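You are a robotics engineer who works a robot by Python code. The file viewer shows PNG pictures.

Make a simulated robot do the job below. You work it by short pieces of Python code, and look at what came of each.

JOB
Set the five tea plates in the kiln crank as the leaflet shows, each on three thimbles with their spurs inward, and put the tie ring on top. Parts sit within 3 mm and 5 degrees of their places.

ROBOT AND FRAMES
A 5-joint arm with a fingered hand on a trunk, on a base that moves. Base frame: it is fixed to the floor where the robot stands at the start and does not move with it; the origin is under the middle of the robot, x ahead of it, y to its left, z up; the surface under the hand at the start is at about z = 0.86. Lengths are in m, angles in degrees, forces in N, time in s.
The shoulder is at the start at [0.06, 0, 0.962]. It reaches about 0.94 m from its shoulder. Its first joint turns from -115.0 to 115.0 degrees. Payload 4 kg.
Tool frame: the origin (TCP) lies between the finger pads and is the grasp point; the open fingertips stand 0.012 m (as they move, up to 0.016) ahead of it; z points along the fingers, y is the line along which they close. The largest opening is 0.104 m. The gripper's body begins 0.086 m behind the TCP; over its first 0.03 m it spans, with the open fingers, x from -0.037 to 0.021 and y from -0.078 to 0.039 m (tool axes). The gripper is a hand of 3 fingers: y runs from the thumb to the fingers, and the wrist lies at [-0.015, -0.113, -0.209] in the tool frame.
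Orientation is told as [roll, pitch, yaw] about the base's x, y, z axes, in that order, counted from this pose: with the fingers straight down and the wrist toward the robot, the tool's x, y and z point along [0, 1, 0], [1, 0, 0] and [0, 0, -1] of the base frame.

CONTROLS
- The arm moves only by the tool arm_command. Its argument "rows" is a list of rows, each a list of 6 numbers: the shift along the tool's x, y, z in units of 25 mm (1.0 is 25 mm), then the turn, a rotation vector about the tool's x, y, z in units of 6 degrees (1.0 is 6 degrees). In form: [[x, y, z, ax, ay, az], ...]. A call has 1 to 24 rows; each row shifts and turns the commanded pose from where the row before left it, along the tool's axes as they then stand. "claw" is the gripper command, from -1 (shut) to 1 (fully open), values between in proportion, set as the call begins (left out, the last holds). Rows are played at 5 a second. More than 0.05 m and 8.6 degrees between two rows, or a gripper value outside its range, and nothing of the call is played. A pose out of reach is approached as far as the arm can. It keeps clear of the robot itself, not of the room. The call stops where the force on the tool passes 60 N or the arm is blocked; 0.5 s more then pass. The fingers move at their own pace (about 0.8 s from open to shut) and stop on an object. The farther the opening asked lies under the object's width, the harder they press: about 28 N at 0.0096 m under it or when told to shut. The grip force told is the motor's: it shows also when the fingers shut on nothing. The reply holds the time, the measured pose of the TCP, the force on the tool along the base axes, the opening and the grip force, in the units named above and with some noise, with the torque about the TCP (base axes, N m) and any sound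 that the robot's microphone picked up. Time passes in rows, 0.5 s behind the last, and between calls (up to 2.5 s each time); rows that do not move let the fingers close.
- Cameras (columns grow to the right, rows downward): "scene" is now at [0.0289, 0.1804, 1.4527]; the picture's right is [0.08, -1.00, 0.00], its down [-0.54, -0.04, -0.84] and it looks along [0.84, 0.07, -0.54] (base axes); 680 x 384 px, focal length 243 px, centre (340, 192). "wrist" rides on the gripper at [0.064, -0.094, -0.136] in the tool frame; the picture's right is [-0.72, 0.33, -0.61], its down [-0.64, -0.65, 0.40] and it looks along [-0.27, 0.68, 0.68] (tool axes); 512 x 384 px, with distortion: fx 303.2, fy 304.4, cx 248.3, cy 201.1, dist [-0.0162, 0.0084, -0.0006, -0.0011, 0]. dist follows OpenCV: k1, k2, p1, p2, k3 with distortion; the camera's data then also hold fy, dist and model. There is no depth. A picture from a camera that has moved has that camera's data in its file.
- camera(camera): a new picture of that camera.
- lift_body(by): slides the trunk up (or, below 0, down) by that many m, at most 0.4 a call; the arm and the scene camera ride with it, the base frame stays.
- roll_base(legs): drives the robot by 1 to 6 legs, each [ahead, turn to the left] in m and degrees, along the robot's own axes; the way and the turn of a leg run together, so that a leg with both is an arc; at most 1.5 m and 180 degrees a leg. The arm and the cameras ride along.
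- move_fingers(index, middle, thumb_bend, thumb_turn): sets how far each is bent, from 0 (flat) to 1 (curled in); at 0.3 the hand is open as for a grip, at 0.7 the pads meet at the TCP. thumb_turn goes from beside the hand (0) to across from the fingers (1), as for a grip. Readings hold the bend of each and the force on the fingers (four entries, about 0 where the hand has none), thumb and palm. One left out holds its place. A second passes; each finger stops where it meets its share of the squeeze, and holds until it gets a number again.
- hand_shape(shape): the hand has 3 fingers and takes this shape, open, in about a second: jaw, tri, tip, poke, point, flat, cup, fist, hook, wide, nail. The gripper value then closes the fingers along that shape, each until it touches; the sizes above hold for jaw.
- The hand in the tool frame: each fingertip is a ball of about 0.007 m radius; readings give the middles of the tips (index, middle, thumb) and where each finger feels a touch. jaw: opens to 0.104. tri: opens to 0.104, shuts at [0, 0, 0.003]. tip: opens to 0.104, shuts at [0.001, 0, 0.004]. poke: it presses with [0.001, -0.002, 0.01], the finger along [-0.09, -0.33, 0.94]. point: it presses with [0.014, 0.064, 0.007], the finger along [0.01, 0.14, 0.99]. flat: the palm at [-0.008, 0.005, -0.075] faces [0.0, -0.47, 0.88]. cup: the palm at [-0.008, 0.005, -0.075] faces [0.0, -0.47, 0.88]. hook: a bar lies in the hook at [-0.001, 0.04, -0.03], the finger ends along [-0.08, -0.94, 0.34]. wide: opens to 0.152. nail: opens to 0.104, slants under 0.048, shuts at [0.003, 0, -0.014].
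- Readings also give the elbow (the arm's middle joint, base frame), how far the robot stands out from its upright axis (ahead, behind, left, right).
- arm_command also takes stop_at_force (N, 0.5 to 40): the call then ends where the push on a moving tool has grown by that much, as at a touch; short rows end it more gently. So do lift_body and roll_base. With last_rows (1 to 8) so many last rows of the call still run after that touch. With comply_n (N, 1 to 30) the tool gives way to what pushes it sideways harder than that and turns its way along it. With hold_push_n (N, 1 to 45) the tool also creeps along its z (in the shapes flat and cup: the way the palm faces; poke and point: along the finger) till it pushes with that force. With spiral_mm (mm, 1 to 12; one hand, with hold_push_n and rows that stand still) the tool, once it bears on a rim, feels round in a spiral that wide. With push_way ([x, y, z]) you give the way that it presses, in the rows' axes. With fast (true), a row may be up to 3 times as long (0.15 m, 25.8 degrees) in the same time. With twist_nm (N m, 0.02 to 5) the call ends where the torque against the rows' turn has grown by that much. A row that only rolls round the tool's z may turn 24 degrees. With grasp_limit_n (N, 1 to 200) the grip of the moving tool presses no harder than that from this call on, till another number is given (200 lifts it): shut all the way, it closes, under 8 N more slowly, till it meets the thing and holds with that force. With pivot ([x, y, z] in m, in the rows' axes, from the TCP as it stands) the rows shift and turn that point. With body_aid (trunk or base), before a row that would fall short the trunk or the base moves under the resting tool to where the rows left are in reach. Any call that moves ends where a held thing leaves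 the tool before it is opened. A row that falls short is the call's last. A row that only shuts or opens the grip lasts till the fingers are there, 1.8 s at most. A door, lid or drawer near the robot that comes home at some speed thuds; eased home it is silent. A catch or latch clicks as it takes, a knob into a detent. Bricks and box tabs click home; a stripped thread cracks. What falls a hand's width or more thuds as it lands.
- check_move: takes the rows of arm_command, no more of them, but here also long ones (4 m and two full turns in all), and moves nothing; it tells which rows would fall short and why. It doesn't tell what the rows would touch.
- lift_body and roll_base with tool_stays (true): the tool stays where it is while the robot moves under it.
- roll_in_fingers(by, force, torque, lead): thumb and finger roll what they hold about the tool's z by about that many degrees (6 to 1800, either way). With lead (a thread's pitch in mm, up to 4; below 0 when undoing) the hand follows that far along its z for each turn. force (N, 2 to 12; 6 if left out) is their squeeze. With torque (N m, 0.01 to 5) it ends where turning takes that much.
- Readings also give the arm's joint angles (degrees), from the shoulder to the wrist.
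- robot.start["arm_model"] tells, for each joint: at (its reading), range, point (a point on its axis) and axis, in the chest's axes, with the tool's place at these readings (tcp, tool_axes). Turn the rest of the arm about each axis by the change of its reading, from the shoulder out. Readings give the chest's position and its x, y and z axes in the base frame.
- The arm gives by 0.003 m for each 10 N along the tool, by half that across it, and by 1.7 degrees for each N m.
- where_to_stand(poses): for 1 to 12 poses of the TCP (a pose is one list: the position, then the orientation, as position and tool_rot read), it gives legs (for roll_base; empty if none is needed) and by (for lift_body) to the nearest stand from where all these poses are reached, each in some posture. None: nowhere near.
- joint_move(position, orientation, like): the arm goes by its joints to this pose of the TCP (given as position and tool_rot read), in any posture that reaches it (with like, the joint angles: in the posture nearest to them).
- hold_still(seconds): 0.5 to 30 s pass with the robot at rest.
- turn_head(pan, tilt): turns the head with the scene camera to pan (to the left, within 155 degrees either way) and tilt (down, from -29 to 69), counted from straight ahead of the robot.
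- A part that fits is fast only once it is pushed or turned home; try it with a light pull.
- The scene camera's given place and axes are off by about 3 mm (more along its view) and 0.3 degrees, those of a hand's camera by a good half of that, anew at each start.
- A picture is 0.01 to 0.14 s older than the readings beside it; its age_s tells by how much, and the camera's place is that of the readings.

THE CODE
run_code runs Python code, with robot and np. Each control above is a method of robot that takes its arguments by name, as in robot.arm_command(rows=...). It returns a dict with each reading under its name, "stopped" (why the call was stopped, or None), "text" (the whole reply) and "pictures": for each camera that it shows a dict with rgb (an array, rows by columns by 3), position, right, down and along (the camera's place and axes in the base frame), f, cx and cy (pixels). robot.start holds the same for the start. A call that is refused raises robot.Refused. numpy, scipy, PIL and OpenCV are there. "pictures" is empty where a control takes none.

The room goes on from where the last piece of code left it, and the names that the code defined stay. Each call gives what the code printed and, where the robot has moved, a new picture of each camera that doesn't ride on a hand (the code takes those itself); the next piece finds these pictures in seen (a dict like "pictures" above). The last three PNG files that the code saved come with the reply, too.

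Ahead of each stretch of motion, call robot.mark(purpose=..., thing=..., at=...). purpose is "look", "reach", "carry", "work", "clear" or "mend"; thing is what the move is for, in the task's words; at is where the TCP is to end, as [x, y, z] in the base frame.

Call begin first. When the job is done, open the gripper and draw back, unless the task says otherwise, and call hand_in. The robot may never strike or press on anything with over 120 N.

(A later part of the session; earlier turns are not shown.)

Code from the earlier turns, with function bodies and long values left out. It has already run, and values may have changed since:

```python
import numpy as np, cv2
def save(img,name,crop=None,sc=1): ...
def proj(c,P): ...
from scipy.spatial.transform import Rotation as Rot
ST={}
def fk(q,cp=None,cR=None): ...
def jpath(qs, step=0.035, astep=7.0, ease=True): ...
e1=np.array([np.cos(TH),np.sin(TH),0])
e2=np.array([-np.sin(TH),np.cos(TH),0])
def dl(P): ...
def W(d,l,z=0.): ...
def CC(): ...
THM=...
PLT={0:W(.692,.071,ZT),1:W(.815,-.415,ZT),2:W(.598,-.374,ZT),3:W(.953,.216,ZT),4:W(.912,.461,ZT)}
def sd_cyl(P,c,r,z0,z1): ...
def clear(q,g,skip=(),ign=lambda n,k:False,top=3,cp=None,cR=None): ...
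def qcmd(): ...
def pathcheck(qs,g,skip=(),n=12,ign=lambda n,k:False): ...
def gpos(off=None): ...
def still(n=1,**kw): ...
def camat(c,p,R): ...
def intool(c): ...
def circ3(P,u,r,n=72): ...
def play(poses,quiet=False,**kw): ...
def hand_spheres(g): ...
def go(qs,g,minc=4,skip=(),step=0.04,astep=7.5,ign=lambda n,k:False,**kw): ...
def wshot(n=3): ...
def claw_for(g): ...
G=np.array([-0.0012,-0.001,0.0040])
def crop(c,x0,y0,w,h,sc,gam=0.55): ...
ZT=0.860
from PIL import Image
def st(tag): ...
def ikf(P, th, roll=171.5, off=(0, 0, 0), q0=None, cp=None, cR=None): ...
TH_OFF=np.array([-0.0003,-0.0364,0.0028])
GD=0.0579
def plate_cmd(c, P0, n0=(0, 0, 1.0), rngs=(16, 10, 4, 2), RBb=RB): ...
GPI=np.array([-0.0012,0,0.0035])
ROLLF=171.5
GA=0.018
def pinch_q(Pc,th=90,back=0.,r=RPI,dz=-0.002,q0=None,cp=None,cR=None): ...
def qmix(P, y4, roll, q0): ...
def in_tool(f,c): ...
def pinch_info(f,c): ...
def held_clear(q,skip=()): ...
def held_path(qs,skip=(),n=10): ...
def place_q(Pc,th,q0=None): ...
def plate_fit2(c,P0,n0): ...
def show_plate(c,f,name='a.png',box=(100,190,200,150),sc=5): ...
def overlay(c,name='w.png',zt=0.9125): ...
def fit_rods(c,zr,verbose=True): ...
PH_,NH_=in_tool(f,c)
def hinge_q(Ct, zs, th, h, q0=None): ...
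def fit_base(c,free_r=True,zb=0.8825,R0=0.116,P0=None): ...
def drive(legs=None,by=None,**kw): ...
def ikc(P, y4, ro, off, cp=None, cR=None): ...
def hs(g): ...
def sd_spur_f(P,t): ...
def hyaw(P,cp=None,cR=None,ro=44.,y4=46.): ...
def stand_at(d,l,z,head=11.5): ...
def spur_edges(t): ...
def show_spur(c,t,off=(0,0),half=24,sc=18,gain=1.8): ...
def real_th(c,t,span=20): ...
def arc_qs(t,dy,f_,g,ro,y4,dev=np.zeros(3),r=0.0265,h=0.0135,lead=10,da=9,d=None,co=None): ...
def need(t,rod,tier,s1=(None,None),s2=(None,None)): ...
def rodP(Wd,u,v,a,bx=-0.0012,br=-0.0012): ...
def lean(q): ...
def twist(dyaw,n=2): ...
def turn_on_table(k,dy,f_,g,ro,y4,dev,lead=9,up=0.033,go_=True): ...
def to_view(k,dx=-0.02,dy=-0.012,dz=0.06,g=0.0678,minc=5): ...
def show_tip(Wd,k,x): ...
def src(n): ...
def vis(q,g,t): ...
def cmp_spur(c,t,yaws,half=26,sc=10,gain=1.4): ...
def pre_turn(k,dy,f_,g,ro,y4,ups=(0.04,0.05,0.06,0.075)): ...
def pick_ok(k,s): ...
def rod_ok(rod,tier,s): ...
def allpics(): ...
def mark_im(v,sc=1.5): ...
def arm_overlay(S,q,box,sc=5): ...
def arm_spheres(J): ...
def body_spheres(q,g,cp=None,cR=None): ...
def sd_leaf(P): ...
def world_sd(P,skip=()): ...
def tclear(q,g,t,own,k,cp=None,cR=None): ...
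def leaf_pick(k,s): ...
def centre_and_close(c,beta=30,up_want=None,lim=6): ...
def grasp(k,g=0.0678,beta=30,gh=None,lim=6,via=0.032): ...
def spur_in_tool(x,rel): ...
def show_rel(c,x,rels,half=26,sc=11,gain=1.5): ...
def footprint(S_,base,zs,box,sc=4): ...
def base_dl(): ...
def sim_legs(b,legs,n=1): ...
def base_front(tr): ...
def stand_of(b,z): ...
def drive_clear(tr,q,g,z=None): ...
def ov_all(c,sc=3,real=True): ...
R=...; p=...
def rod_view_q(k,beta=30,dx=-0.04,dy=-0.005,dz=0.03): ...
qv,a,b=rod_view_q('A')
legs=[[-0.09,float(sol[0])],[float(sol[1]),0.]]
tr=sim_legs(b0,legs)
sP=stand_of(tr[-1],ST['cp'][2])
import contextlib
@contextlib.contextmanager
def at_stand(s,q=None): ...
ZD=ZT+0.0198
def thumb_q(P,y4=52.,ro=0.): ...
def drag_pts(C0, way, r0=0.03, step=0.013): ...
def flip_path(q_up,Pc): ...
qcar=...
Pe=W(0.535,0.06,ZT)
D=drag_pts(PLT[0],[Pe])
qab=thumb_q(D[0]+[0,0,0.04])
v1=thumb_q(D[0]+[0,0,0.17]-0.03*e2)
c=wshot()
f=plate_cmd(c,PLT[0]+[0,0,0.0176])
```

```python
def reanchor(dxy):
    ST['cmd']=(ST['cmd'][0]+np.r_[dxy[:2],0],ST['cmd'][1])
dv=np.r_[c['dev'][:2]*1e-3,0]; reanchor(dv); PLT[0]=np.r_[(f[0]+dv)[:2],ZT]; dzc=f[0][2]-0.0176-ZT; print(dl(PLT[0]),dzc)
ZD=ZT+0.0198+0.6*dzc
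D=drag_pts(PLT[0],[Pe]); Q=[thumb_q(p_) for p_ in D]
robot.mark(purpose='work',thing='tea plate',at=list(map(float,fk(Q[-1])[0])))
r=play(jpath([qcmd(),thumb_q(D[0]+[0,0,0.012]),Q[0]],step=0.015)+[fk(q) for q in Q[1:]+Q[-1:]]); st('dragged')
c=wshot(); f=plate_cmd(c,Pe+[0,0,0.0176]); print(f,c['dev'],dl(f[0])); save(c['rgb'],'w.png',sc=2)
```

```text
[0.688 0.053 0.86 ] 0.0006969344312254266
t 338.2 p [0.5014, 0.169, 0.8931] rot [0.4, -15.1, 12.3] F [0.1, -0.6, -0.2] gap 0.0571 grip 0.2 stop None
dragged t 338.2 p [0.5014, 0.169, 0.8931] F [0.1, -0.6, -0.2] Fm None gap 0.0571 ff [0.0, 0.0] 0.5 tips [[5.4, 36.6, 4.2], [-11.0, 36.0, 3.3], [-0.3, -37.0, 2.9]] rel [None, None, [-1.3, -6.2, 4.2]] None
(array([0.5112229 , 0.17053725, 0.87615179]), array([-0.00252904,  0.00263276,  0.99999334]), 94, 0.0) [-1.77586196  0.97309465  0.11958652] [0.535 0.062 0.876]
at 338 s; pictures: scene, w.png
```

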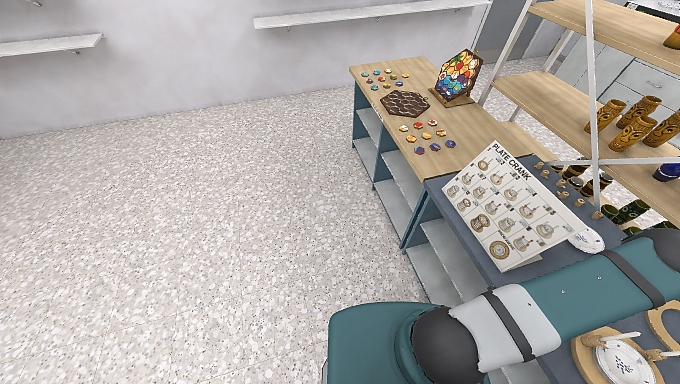

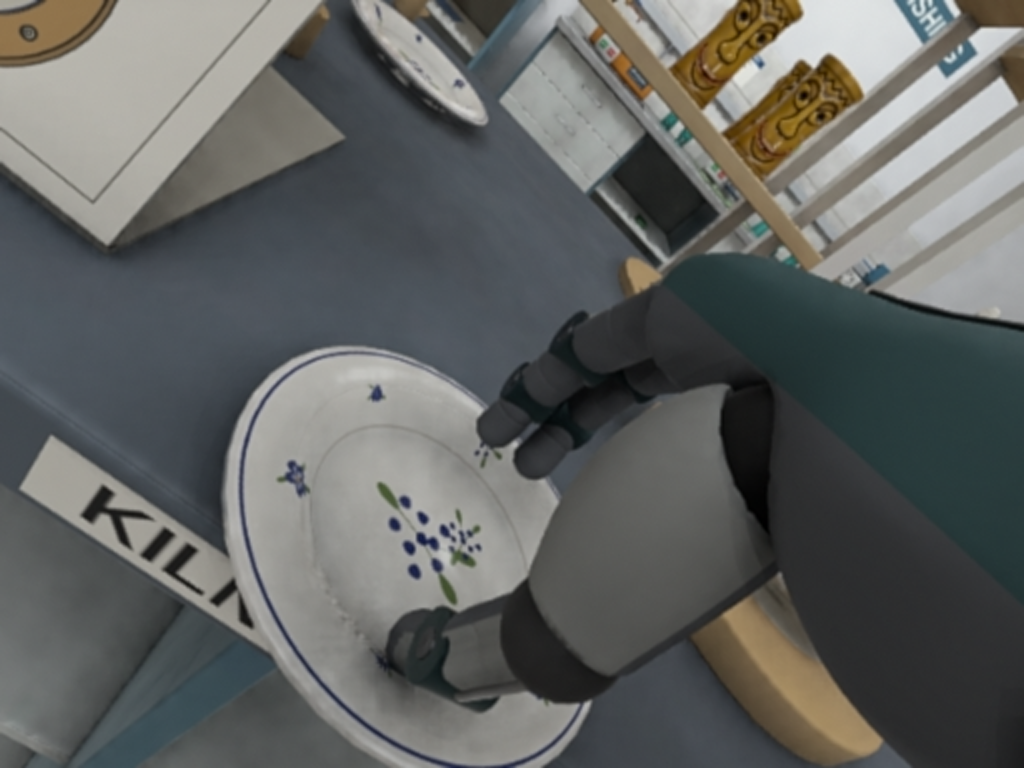

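```python
PLT[0]=np.r_[f[0][:2],ZT]; Pc=f[0].copy()
q_up=thumb_q(D[-1]+[0,0,0.022]+0.003*e1); F=flip_path(q_up,Pc); print(pathcheck([q_up]+F,0.05),pathcheck([q_up]+F,GA))
robot.mark(purpose='reach',thing='tea plate',at=list(map(float,fk(pinch_q(Pc,90,q0=F[-1]))[0])))
r=play(jpath([qcmd(),q_up]+F,step=0.02,astep=15),fast=True,claw=claw_for(GA)); st('pre')
c=wshot(); f=plate_fit2(c,Pc,np.array([0,0,1.])); print(f,c['dev']); pinch_info(f,c); show_plate(c,f,box=(60,120,300,220),sc=4)
```

```text
[(8.5, 'pl0', 'm0'), (36.1, 'table', 't0'), (103.9, 'sp3', 'm1'), (106.2, 'leaflet', 'i1')] [(15.5, 'pl0', 'i0'), (40.0, 'table', 't0'), (108.1, 'leaflet', 'i1'), (108.5, 'sp3', 'm1')]
t 341.8 p [0.4175, 0.1373, 0.8761] rot [90.8, 83.8, -70.2] F [0.2, 0.9, -0.8] gap 0.0169 grip 0.1 stop None
pre t 341.8 p [0.4175, 0.1373, 0.8761] F [0.2, 0.9, -0.8] Fm None gap 0.0169 ff [0.1, 0.0] 0.0 tips [[5.9, 15.3, 4.4], [-10.9, 16.5, 3.6], [0.3, -16.7, 2.4]] rel [None, None, None] None
(array([0.51012708, 0.17083688, 0.87380168]), array([2.06454505e-04, 1.24000505e-02, 9.99923095e-01]), 88, 0.001) [-1.33745902 -0.6261487  -0.52671432]
plate in tool [-2.5  0.2 98.1] n [ 0.107 -0.994  0.004] tips (r,h) [(94.1, -14.5), (94.6, -17.5), (95.7, 16.7)] tilt 0.7 [0.    0.012 1.   ]
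at 342 s; pictures: scene, a.png
```

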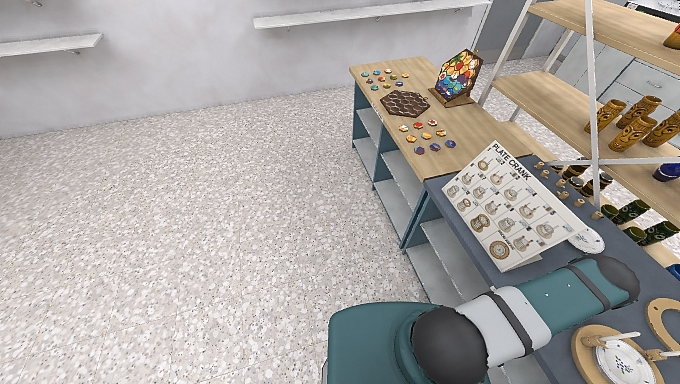

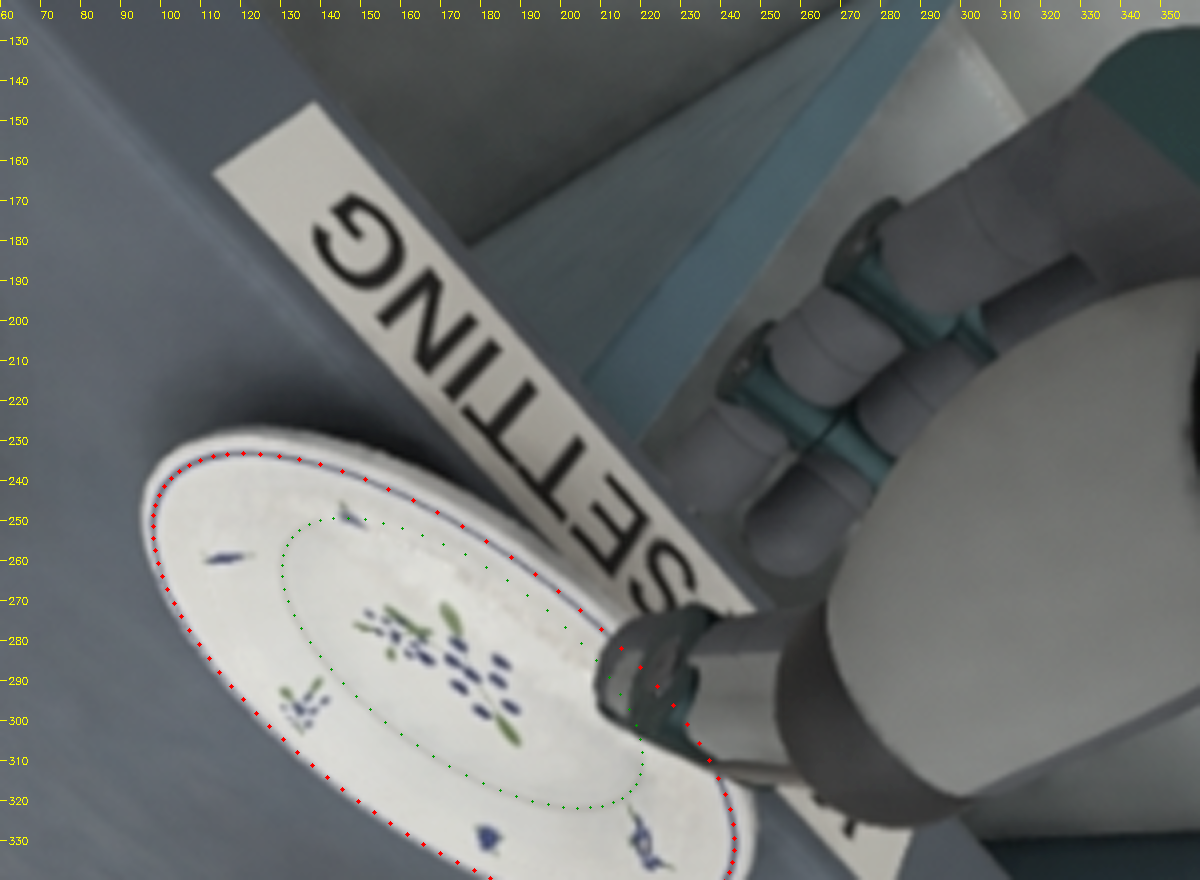

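```python
Pc=f[0].copy(); q_in=pinch_q(Pc,90,q0=qcmd()); q_m=pinch_q(Pc,90,back=0.015,q0=q_in)
r=play([fk(q_m),fk(pinch_q(Pc,90,back=0.004,q0=q_in)),fk(q_in)]); st('in')
c=wshot(); f=plate_fit2(c,Pc,np.array([0,0,1.])); print(f,c['dev']); pinch_info(f,c)
P_,n_=in_tool(f,c); rr_=[np.linalg.norm((np.array(t_)-P_)-((np.array(t_)-P_)@n_)*n_) for t_ in ST['r']['fingertips']]
assert 0.0585<np.mean(rr_)<0.0635
r=still(1,claw=-1,grasp_limit_n=200); r=still(1); st('pinched')
c=wshot(); f=plate_fit2(c,Pc,np.array([0,0,1.])); print(f); pinch_info(f,c); show_plate(c,f,box=(60,150,300,220),sc=4)
```

```text
t 342.7 p [0.4495, 0.1481, 0.8727] rot [90.0, 83.7, -70.3] F [0.2, 0.9, 0.4] gap 0.0169 grip 0.0 stop None
in t 342.7 p [0.4495, 0.1481, 0.8727] F [0.2, 0.9, 0.4] Fm None gap 0.0169 ff [0.0, 0.0] 0.1 tips [[5.4, 16.4, 4.2], [-10.9, 16.5, 3.6], [0.3, -16.7, 2.4]] rel [None, None, None] None
(array([0.51068379, 0.17059122, 0.87463244]), array([-3.27522601e-05,  1.11496449e-02,  9.99937840e-01]), 82, 0.001) [-1.69284366  0.23730743 -0.26870447]
plate in tool [-0.5 -2.8 64.4] n [ 0.108 -0.994  0.004] tips (r,h) [(60.7, -18.6), (61.3, -20.5), (62.1, 13.7)] tilt 0.6 [-0.     0.011  1.   ]
t 344.2 p [0.4492, 0.1482, 0.873] rot [89.6, 83.7, -70.8] F [0.9, -0.1, 0.5] gap 0.0001 grip 28.0 stop None
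t 344.6 p [0.4493, 0.1483, 0.873] rot [89.4, 83.8, -71.0] F [0.5, 0.2, 1.2] gap 0.0001 grip 27.8 stop None
pinched t 344.6 p [0.4493, 0.1483, 0.873] F [0.5, 0.2, 1.2] Fm [0.21, -0.09, 0.73] gap 0.0001 ff [17.5, 7.5] 25.8 tips [[5.9, 6.0, 3.2], [-10.6, 5.4, 3.2], [1.3, -7.7, 2.0]] rel [[0.6, -3.4, 1.0], [-0.7, -4.0, -0.2], [-1.9, 5.4, 0.6]] None
(array([0.5101692 , 0.17018123, 0.87497725]), array([-0.01867111,  0.00873068,  0.99978756]), 89, 0.002)
plate in tool [-0.3 -3.1 63.8] n [ 0.104 -0.994 -0.015] tips (r,h) [(61.1, -7.5), (61.5, -8.6), (61.8, 5.7)] tilt 1.2 [-0.019  0.009  1.   ]
at 345 s; pictures: scene, a.png
```

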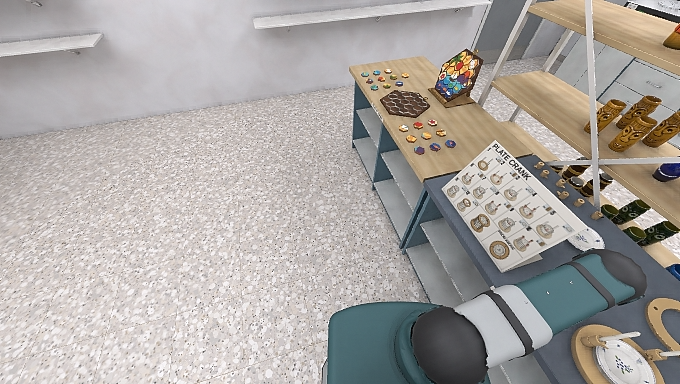

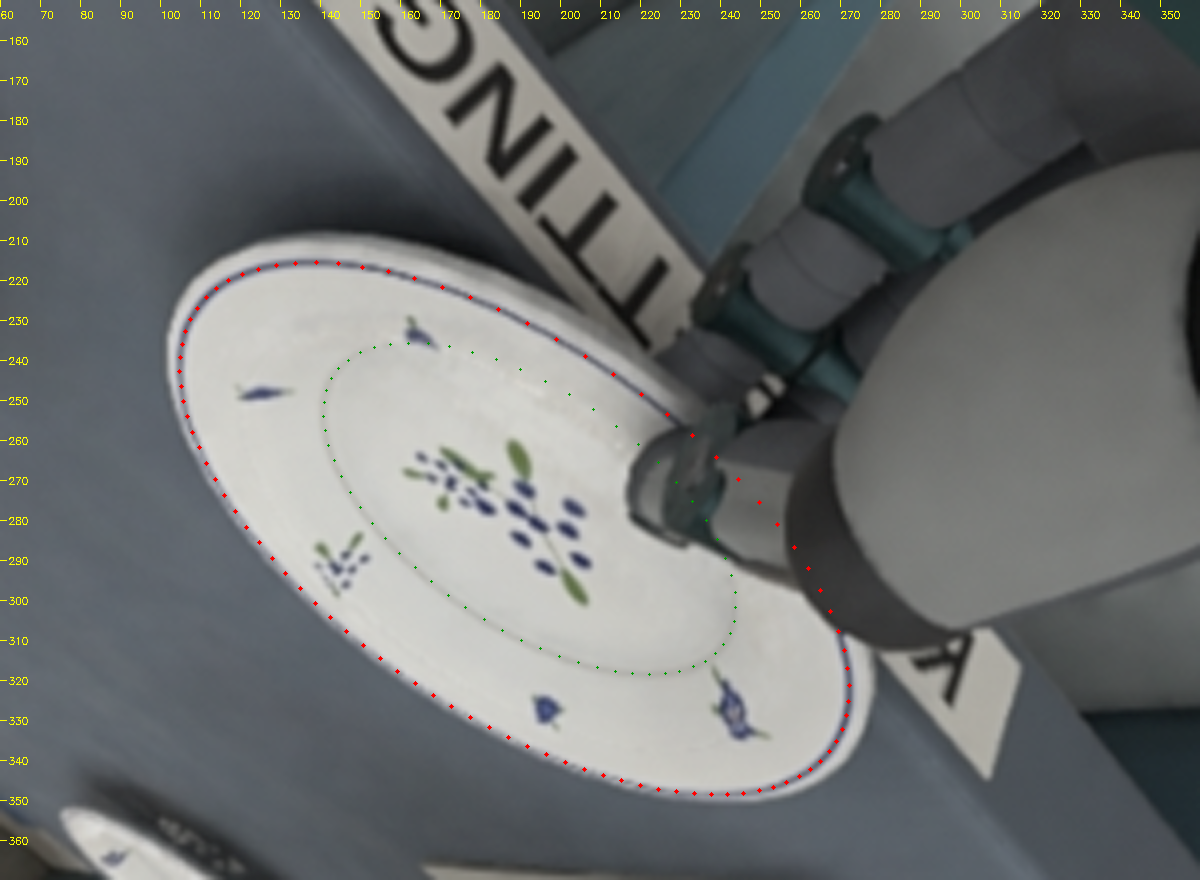

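```python
robot.mark(purpose='carry',thing='tea plate',at=[float(CC()[0]-0.061),float(CC()[1]),0.935])
P0=gpos(GPI); qs=[ikf(P0+[0,0,h],th,ROLLF,GPI,qcmd())[0] for h,th in ((0.004,91),(0.012,93),(0.024,95.5),(0.036,97))]
r=play([fk(q) for q in qs]); st('lifted'); PLT.pop(0)
c=wshot(); p,R=c['cmd']; f=plate_fit2(c,p+R@PH_,R@NH_); print(f); pinch_info(f,c); show_plate(c,f,box=(60,150,300,220),sc=4)
```

```text
t 346.0 p [0.4488, 0.1489, 0.9074] rot [135.0, 80.0, -25.7] F [0.4, 1.4, -2.3] gap 0.0001 grip 28.1 stop None
lifted t 346.0 p [0.4488, 0.1489, 0.9074] F [0.4, 1.4, -2.3] Fm None gap 0.0001 ff [18.1, 9.5] 25.9 tips [[5.9, 6.0, 3.2], [-10.6, 5.4, 3.2], [1.3, -7.7, 2.0]] rel [[0.4, -3.0, 1.2], [-0.4, -4.1, 1.0], [-1.4, 4.6, 0.7]] None
numpy/_core/fromnumeric.py:3860: RuntimeWarning: Mean of empty slice.
  return _methods._mean(a, axis=axis, dtype=dtype,
numpy/_core/_methods.py:144: RuntimeWarning: invalid value encountered in scalar divide
  ret = ret.dtype.type(ret / rcount)
(array([0.31389963, 0.11287766, 0.97559054]), array([0.0969721 , 0.26269543, 0.9599935 ]), 0, nan)
plate in tool [  -1.6  -85.5 -131. ] n [-0.093 -0.951  0.295] tips (r,h) [(155.3, -48.2), (155.7, -46.1), (150.1, -35.1)] tilt 16.3 [0.097 0.263 0.96 ]
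Traceback (most recent call last):
  File "code204", line 4, in <module>
    c=wshot(); p,R=c['cmd']; f=plate_fit2(c,p+R@PH_,R@NH_); print(f); pinch_info(f,c); show_plate(c,f,box=(60,150,300,220),sc=4)
                                                                                       ~~~~~~~~~~^^^^^^^^^^^^^^^^^^^^^^^^^^^^^^^
  File "code125", line 13, in show_plate
    for u_,v_ in proj(cc,circ3(f[0]+0.0012*f[1],f[1],RB,90)): cv2.circle(im,(int((u_-x0+.5)*sc),int((v_-y0+.5)*sc)),2,(255,0,0),-1)
                                                              ~~~~~~~~~~^^^^^^^^^^^^^^^^^^^^^^^^^^^^^^^^^^^^^^^^^^^^^^^^^^^^^^^^^^^
cv2.error: OpenCV(4.12.0) :-1: error: (-5:Bad argument) in function 'circle'
> Overload resolution failed:
>  - Can't parse 'center'. Sequence item with index 0 has a wrong type
>  - Can't parse 'center'. Sequence item with index 0 has a wrong type
at 346 s; pictures: scene
```

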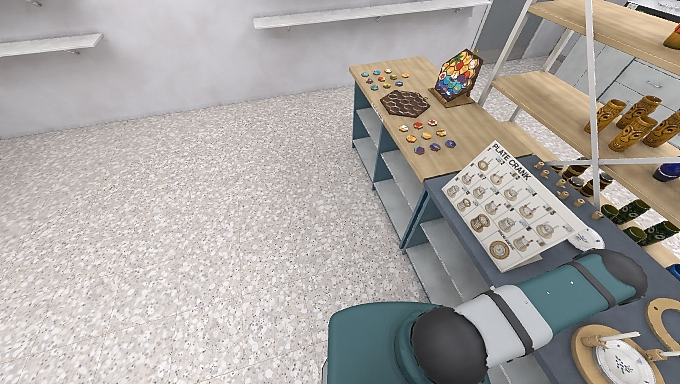

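```python
import warnings; warnings.filterwarnings('ignore')
def plate_fit2(c,P0,n0,As=(-8,-4,0,4,8),Bs=(-4,0,4)):
    best=None; p,R=c['cmd']; piv=p+R@GPI
    for a in As:
        for b in Bs:
            Q=Rot.from_rotvec(np.radians(a)*R[:,0]+np.radians(b)*R[:,2]).as_matrix()
            try: f=plate_cmd(c,piv+Q@(P0-piv),Q@n0,rngs=(6,4,2))
            except Exception as e: continue
            s=f[2]-200*f[3]
            if np.isfinite(s) and np.linalg.norm(f[0]-P0)<0.03 and (best is None or s>best[0]): best=(s,f)
    return plate_cmd(c,best[1][0],best[1][1],rngs=(2,))
f=plate_fit2(c,p+R@PH_,R@NH_); print(f); pinch_info(f,c); show_plate(c,f,box=(60,150,300,220),sc=4)
```

```text
(array([0.51030998, 0.17043545, 0.90896601]), array([-0.00913351,  0.05809852,  0.99826907]), 78, 0.005)
plate in tool [-1.6  6.2 63.7] n [ 0.071 -0.989  0.132] tips (r,h) [(60.6, -7.3), (60.7, -7.8), (63.1, 5.8)] tilt 3.4 [-0.009  0.058  0.998]
at 346 s; pictures: a.png
```

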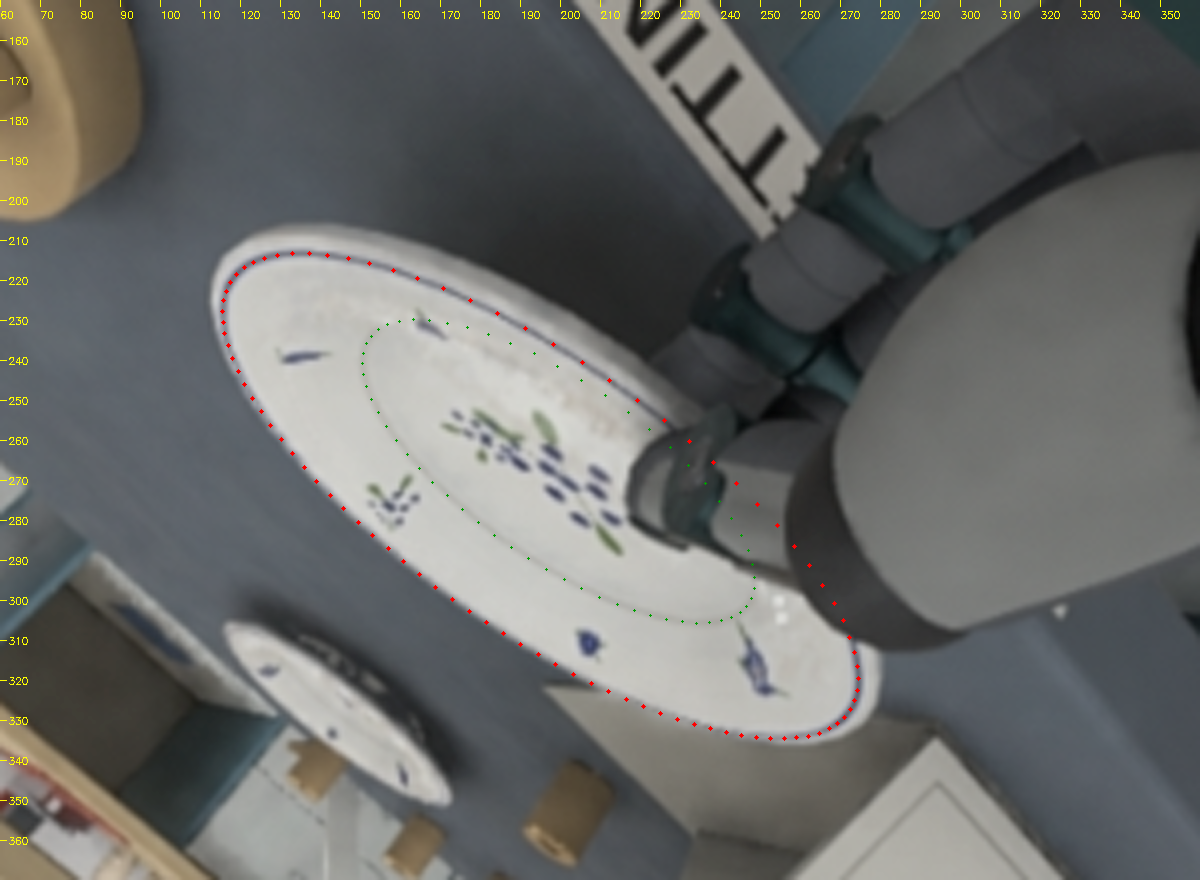

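```python
PH_,NH_=in_tool(f,c); Ct=CC()
vs=[]; q=qcmd()
for Pc_,th in ((W(0.555,0.05,0.99),97),(W(0.595,-0.005,1.085),97),(W(0.655,-0.10,1.102),97),(np.r_[Ct[:2],1.088],97)):
    q=place_q(Pc_,th,q); vs.append(q)
print(held_path([qcmd()]+vs)); assert held_path([qcmd()]+vs)[0][0]>14
go(vs,0.005,minc=10,step=0.03); st('above')
c=wshot(); p,R=c['cmd']; f=plate_fit2(c,p+R@PH_,R@NH_); print(f,c['dev']); pinch_info(f,c); overlay(c,zt=0.9415)
```

```text
[(7.5, 'rodA'), (28.7, 'table'), (29.6, 'rodB')]
Traceback (most recent call last):
  File "code206", line 5, in <module>
    print(held_path([qcmd()]+vs)); assert held_path([qcmd()]+vs)[0][0]>14
                                          ^^^^^^^^^^^^^^^^^^^^^^^^^^^^^^^
AssertionError
at 346 s; pictures: none, as the robot has not moved
```

```python
vs=[]; q=qcmd()
for Pc_,th in ((W(0.548,0.056,0.99),97),(W(0.582,0.025,1.088),97),(W(0.640,-0.07,1.108),97),(np.r_[Ct[:2],1.092],97)):
    q=place_q(Pc_,th,q); vs.append(q)
print(np.round(vs),held_path([qcmd()]+vs)); assert held_path([qcmd()]+vs)[0][0]>14
go(vs,0.005,minc=10,step=0.03); st('above')
c=wshot(); p,R=c['cmd']; f=plate_fit2(c,p+R@PH_,R@NH_); print(f,c['dev']); pinch_info(f,c); overlay(c,zt=0.9415)
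```

```text
Traceback (most recent call last):
  File "code207", line 3, in <module>
    q=place_q(Pc_,th,q); vs.append(q)
  File "code123", line 14, in place_q
    q,e=ikf(Pc,th,ROLLF,PH_,q0); assert e<1,(e,q); return q
                                        ^^^
AssertionError: (np.float64(6.483173836293217), array([ 75.73846631,  43.94497066, 147.        , -72.16823644,
       171.5       ]))
at 346 s; pictures: none, as the robot has not moved
```

```python
vs=[]; q=qcmd()
for Pc_,th in ((W(0.565,0.055,0.99),97),(W(0.612,0.03,1.088),97),(W(0.655,-0.07,1.108),97),(np.r_[Ct[:2],1.092],97)):
    q=place_q(Pc_,th,q); vs.append(q)
print(np.round(vs),held_path([qcmd()]+vs)); assert held_path([qcmd()]+vs)[0][0]>14
go(vs,0.005,minc=10,step=0.03); st('above')
c=wshot(); p,R=c['cmd']; f=plate_fit2(c,p+R@PH_,R@NH_); print(f,c['dev']); pinch_info(f,c); overlay(c,zt=0.9415)
```

```text
[[ 72.  65. 140. -85. 172.]
 [ 75.  42. 144. -66. 172.]
 [ 85.  39. 136. -55. 172.]
 [ 91.  44. 127. -51. 172.]] [(22.5, 'rodA'), (28.7, 'table'), (33.3, 'rodB')]
clear [(33.0, 'table', 'm1'), (36.4, 'rodA', 'm1'), (72.2, 'rodC', 'i1'), (107.9, 'th3', 'm2')]
t 349.3 p [0.6337, -0.0015, 1.0905] rot [134.1, 79.7, -45.8] F [-0.2, -0.9, -1.3] gap 0.0001 grip 28.0 stop None
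above t 349.3 p [0.6337, -0.0015, 1.0905] F [-0.2, -0.9, -1.3] Fm None gap 0.0001 ff [18.4, 9.7] 26.7 tips [[5.4, 5.8, 2.4], [-12.5, 4.8, 2.4], [0.2, -6.9, 2.3]] rel [[0.2, -3.1, 1.7], [2.2, -4.3, 1.4], [0.1, 3.3, 0.0]] None
(array([6.99241739e-01, 3.22034945e-04, 1.08993828e+00]), array([0.04171364, 0.06354131, 0.99710705]), 90, 0.015) [-1.24884738  0.09659895 -1.77307189]
plate in tool [-2.7  8.1 63.7] n [ 0.065 -0.985  0.163] tips (r,h) [(61.4, -7.1), (61.7, -7.3), (63.0, 5.0)] tilt 4.4 [0.042 0.064 0.997]
at 349 s; pictures: scene, w.png
```

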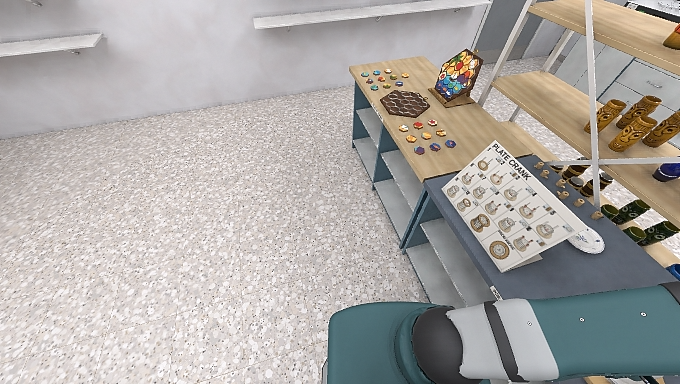

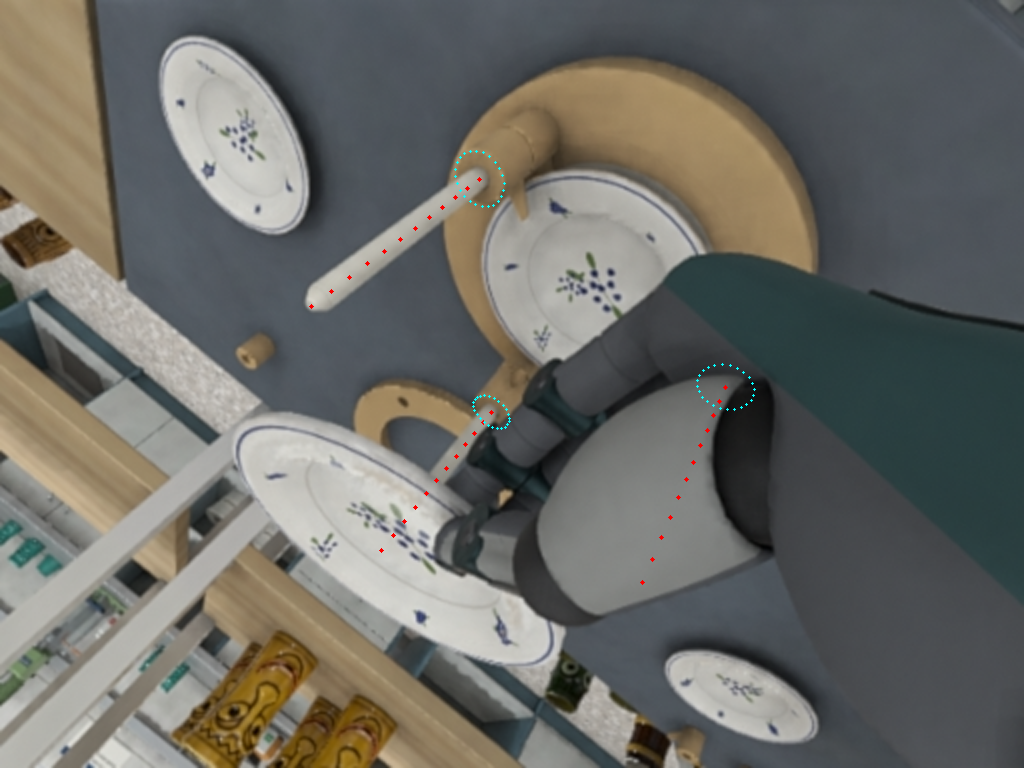

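```python
PH_,NH_=in_tool(f,c)
f1=plate_cmd(c,np.r_[CC()[:2],0.9045],rngs=(8,4,2)); print('plate1',f1,(f1[0][:2]-CC()[:2])*1e3); b_=fit_base(c,R0=0.1107); print(b_)
print(fit_rods(c,{'C':(0.95,1.045),'B':(0.95,0.99)})*1e3)
Ct=CC()+np.r_[0.5*(f1[0][:2]-CC()[:2])+0.5e-3*b_[0],0]; assert np.linalg.norm(Ct-CC())<0.005
vs=[]; q=qcmd()
for z_,th in ((1.05,97),(1.01,94),(0.972,89)):
    q=place_q(np.r_[Ct[:2],z_],th,q); vs.append(q)
print(held_path([qcmd()]+vs))
r=go(vs,0.005,minc=10,step=0.018); st('between')
c=wshot(); p,R=c['cmd']; f=plate_fit2(c,p+R@PH_,R@NH_); print(f,c['dev']); pinch_info(f,c); overlay(c,zt=0.9415)
```

```text
plate1 (array([ 6.98586286e-01, -8.78735155e-04,  8.99471019e-01]), array([4.57532721e-04, 7.54239809e-03, 9.99971451e-01]), 69, 0.01) [-0.4885585  -0.39842493]
(array([-2.91347464, -1.72493805]), np.float64(0.10870694567346276), 53, np.float64(0.04), array([ 0,  7, 13, 30,  3,  0,  0,  0]))
C 32 [0.16 0.99] -0.69 width 1.03
B 14 [-0.23  0.97] -1.18 width 0.96
[ 1.24445807 -0.90809799]
[(10.0, 'rodA'), (10.0, 'rodC'), (12.5, 'rodB')]
clear [(36.2, 'pl2', 'm2'), (41.8, 'th3', 'm1'), (42.7, 'sp3', 'm1'), (45.4, 'rodA', 'm0')]
t 351.3 p [0.6341, -0.002, 0.9794] rot [81.6, 83.4, -98.1] F [0.5, 0.3, -2.3] gap 0.0001 grip 28.5 stop None
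between t 351.3 p [0.6341, -0.002, 0.9794] F [0.5, 0.3, -2.3] Fm None gap 0.0001 ff [18.5, 9.9] 26.7 tips [[5.4, 5.6, 2.9], [-12.5, 4.8, 2.4], [0.2, -6.9, 2.3]] rel [[1.1, -4.2, 0.9], [1.5, -3.9, 1.8], [-0.3, 3.7, 0.0]] None
(array([ 0.69727279, -0.0015585 ,  0.97185753]), array([0.18278283, 0.05428562, 0.98165346]), 79, 0.01) [-1.47018209  1.13699537 -2.18811227]
plate in tool [-2.7  8.3 63.6] n [ 0.062 -0.984  0.166] tips (r,h) [(60.9, -6.9), (61.6, -7.3), (63.0, 5.0)] tilt 11.0 [0.183 0.054 0.982]
at 351 s; pictures: scene, w.png
```

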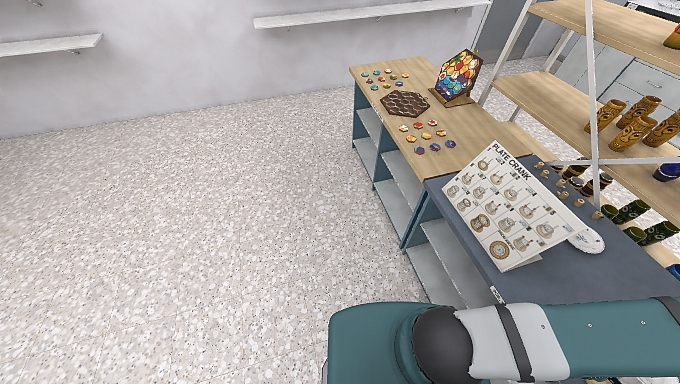

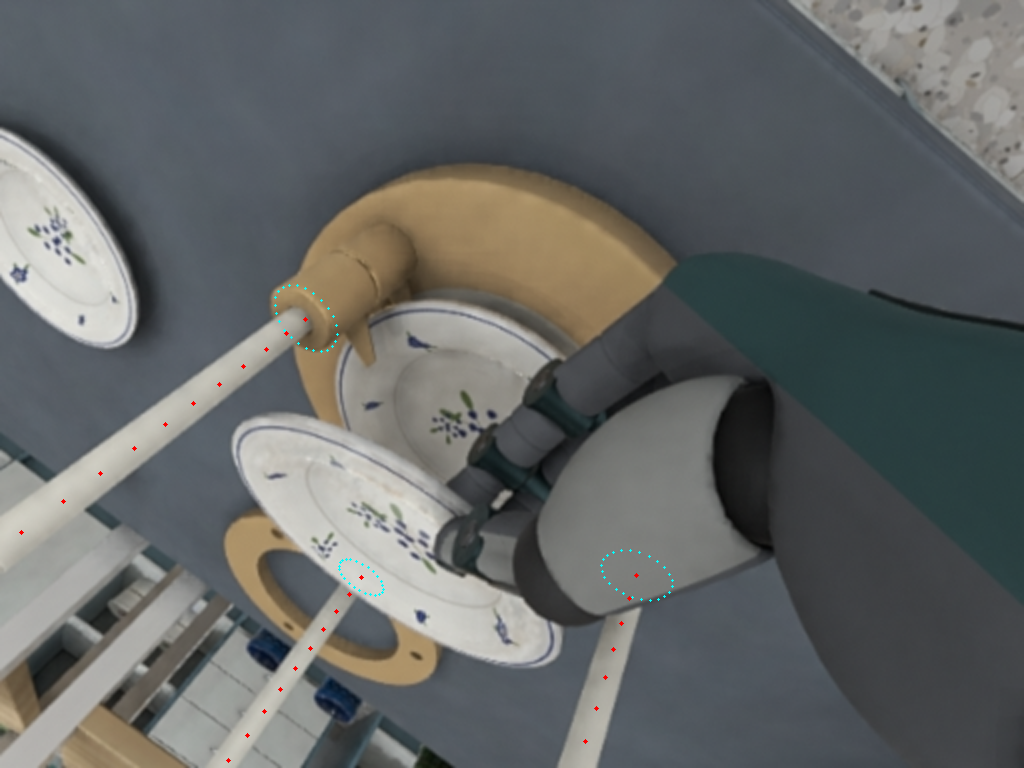

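```python
PH_,NH_=in_tool(f,c)
o_=fit_rods(c,{'C':(0.946,1.04),'B':(0.955,1.04),'A':(0.96,1.0)}); print(o_*1e3)
f1=plate_cmd(c,np.r_[CC()[:2],0.9025],rngs=(6,4,2)); print('plate1',f1,(f1[0][:2]-CC()[:2])*1e3); b_=fit_base(c,R0=0.1107); print(b_)
tC=THM[0].copy(); tC[:2]+=o_; Image.fromarray(cmp_spur(c,tC,[68,72,76],half=32,sc=9)).save('a.png')
```

```text
C 30 [0.16 0.99] -0.86 width 1.02
B 23 [-0.25  0.97] -1.25 width 1.02
A 12 [-0.65  0.76] -0.33 width 1.01
[-0.39535375 -1.01894609]
plate1 (array([ 0.69204591, -0.00101481,  0.9094753 ]), array([ 0.02467888, -0.01080968,  0.99963699]), 63, 0.007) [-7.02893528 -0.53450205]
(array([ 0.36944191, -3.60290566]), np.float64(0.1077919151312376), 30, np.float64(0.03), array([ 0,  6, 14, 10,  0,  0,  0,  0]))
at 351 s; pictures: a.png
```

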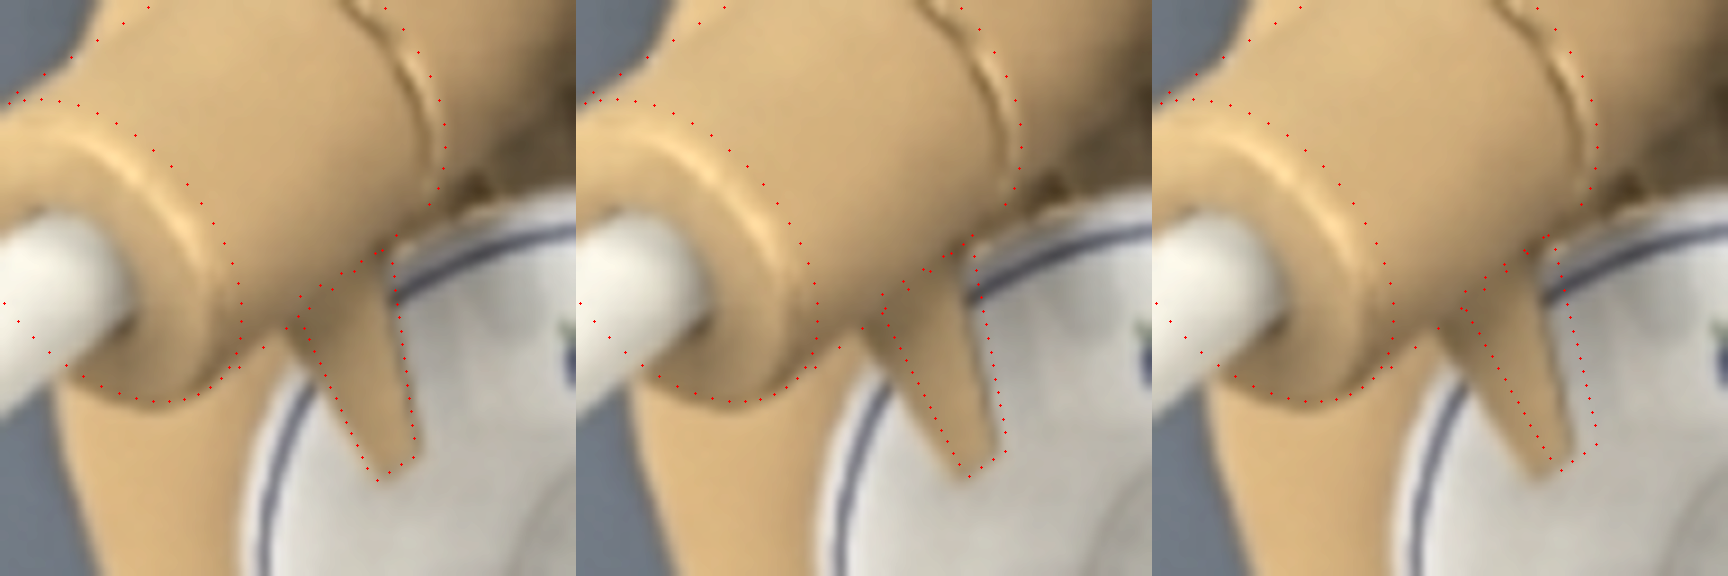

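```python
ct=intool(c); S_,N_=hand_spheres(0.0)
im=crop(c,200,130,160,160,6,1.8)
for s_,n_ in list(zip(S_,N_))[:30]:
    v=s_[:3]-ct['position']; v/=np.linalg.norm(v)
    for u_,v_ in proj(ct,circ3(s_[:3],v,s_[3],30)): cv2.circle(im,(int((u_-200+.5)*6),int((v_-130+.5)*6)),1,(255,0,0) if n_[0]=='i' else (0,255,0),-1)
Image.fromarray(np.hstack([im,crop(c,200,130,160,160,6,1.8)])).save('a.png'); print(S_[:30].round(4))
```

```text
[[ 0.006   0.007   0.004   0.007 ]
 [ 0.0061  0.0092  0.0019  0.007 ]
 [ 0.0062  0.0113 -0.0001  0.007 ]
 [ 0.0064  0.0134 -0.0022  0.007 ]
 [ 0.0065  0.0153 -0.0042  0.007 ]
 [ 0.0068  0.0188 -0.0083  0.0076]
 [ 0.007   0.022  -0.0124  0.0078]
 [ 0.0075  0.0271 -0.0206  0.0082]
 [ 0.008   0.0306 -0.0288  0.0086]
 [ 0.0085  0.0325 -0.037   0.009 ]
 [ 0.009   0.0328 -0.0452  0.0094]
 [ 0.0095  0.0315 -0.0534  0.0098]
 [ 0.01    0.0286 -0.0616  0.0102]
 [ 0.0105  0.0241 -0.0698  0.0106]
 [ 0.011   0.018  -0.078   0.011 ]
 [-0.011   0.007   0.004   0.007 ]
 [-0.011   0.0099  0.002   0.007 ]
 [-0.0111  0.0127  0.      0.007 ]
 [-0.0112  0.0153 -0.002   0.007 ]
 [-0.0112  0.0179 -0.004   0.007 ]
 [-0.0113  0.0225 -0.008   0.0076]
 [-0.0114  0.0266 -0.012   0.0078]
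 [-0.0116  0.0333 -0.02    0.0082]
 [-0.0118  0.038  -0.028   0.0086]
 [-0.012   0.0405 -0.036   0.009 ]
 [-0.0122  0.041  -0.044   0.0094]
 [-0.0124  0.0393 -0.052   0.0098]
 [-0.0126  0.0356 -0.06    0.0102]
 [-0.0128  0.0299 -0.068   0.0106]
 [-0.013   0.022  -0.076   0.011 ]]
at 351 s; pictures: a.png
```

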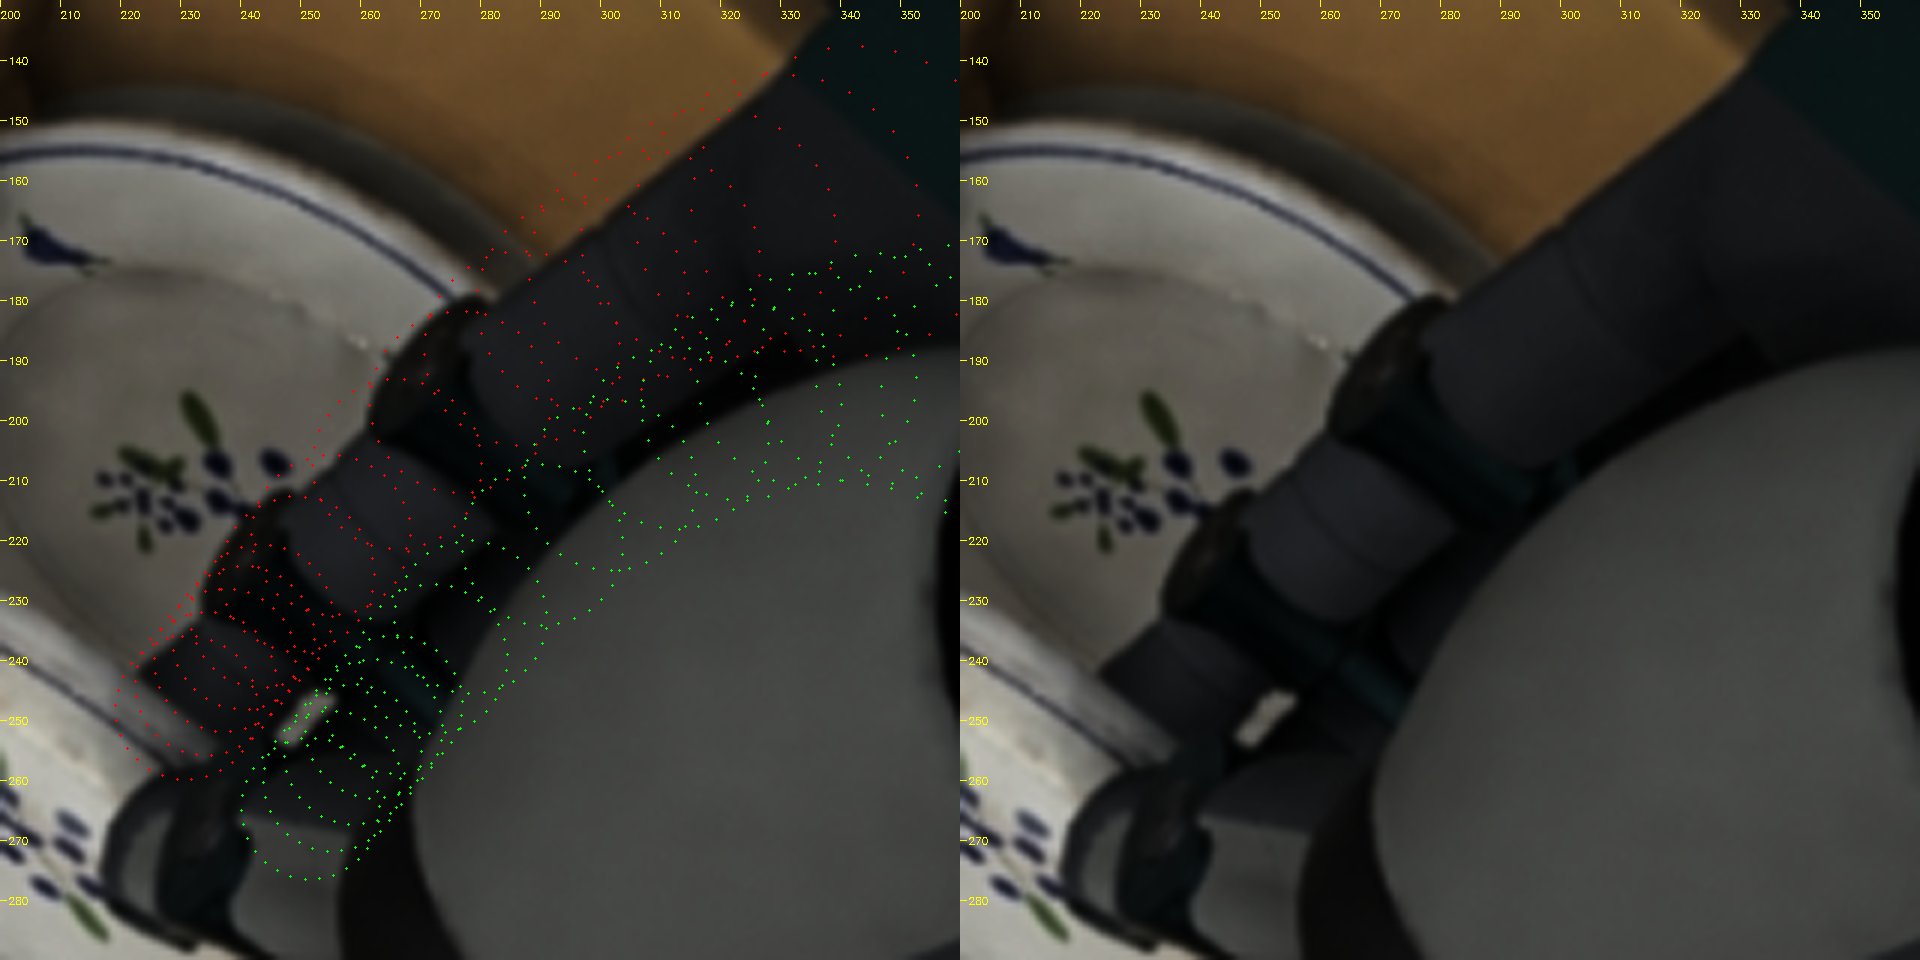

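```python
Ct=CC()+np.r_[o_,0]; ZS=0.9315
def low_clear(q,g,ztop):
    p,R=fk(q); S_,N_=hand_spheres(g); X=p+S_[:30,:3]@R.T; d_=sd_cyl(X,Ct,0.070,ztop-0.02,ztop)-S_[:30,3]
    return round(float(d_[:15].min()*1e3),1),round(float(d_[15:].min()*1e3),1)
q=qcmd()
for th in (90,85,80,75,70,65,60):
    q,phi,dz=hinge_q(Ct,ZS,th,0.0015,q); print(th,round(phi,1),[low_clear(q,g_,0.9045+0.0018) for g_ in (0.0,0.006,0.011)])
```

```text
90 -9.0 [(1.7, -3.7), (-0.3, -5.2), (-2.0, -5.4)]
85 -14.0 [(3.5, -1.5), (1.5, -2.8), (0.1, -3.2)]
80 -19.0 [(5.2, 0.7), (3.4, -0.4), (2.2, -1.8)]
75 -24.0 [(6.9, 3.0), (5.4, 1.6), (3.7, 0.0)]
70 -29.0 [(8.7, 5.2), (6.8, 3.4), (5.1, 2.1)]
65 -34.0 [(10.3, 7.1), (8.2, 5.3), (6.4, 3.7)]
60 -39.0 [(11.6, 8.8), (9.4, 6.9), (7.5, 5.5)]
at 351 s; pictures: none, as the robot has not moved
```

```python
def plate_look(tag,P0=None,n0=None):
    c=wshot(); p,R=c['cmd']; f=plate_fit2(c,P0,n0); 
    try: o2=fit_rods(c,{'C':(ZS+0.016,1.04),'B':(ZS+0.03,1.04),'A':(ZS+0.03,1.0)},verbose=False)
    except Exception as e: o2=o_
    print(tag,'centre-crank',((f[0][:2]-CC()[:2]-o2)*1e3).round(1),'rods',(o2*1e3).round(1),'z',f[0][2].round(4),f[2:],'dev',c['dev'].round(1)); pinch_info(f,c); return c,f,o2
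q=qcmd(); qs=[]
for th,h in ((87,0.036),(85,0.030),(80,0.023)):
    q,phi,dz=hinge_q(Ct,ZS,th,h,q); qs.append(q)
r=play([fk(q) for q in qs]); 
qs=[]
for th,h in ((75,0.0165),(70,0.010),(67,0.006)):
    q,phi,dz=hinge_q(Ct,ZS,th,h,q); qs.append(q)
r=play([fk(q) for q in qs],grasp_limit_n=9); st('hinge')
c,f,o2=plate_look('hinge',np.r_[Ct[:2],ZS+0.004],np.array([0.03,0,1.])); show_plate(c,f,box=(60,150,300,220),sc=4)
```

```text
t 352.4 p [0.6346, -0.0022, 0.9551] rot [29.8, 78.4, -149.3] F [0.1, 0.1, -0.7] gap 0.0001 grip 27.8 stop None
t 353.5 p [0.6333, -0.0037, 0.9384] rot [10.8, 66.8, -167.9] F [0.0, 0.7, 0.3] gap 0.0016 grip 9.3 stop None
hinge t 353.5 p [0.6333, -0.0037, 0.9384] F [0.0, 0.7, 0.3] Fm None gap 0.0016 ff [7.3, 3.9] 10.8 tips [[5.9, 6.2, 3.9], [-10.9, 6.5, 4.0], [-0.6, -7.1, 1.6]] rel [[0.2, -3.3, -2.1], [-0.1, -3.7, -0.3], [0.4, 5.2, 2.0]] None
hinge centre-crank [ 0.4 -1.1] rods [-0.2 -1. ] z 0.9364 (112, 0.001) dev [-1.9  1.4 -0.4]
plate in tool [ -1.6 -22.9  60.2] n [-0.008 -0.941 -0.34 ] tips (r,h) [(63.3, -8.3), (63.6, -8.5), (60.5, 5.1)] tilt 5.7 [0.051 0.085 0.995]
at 353 s; pictures: scene, a.png
```

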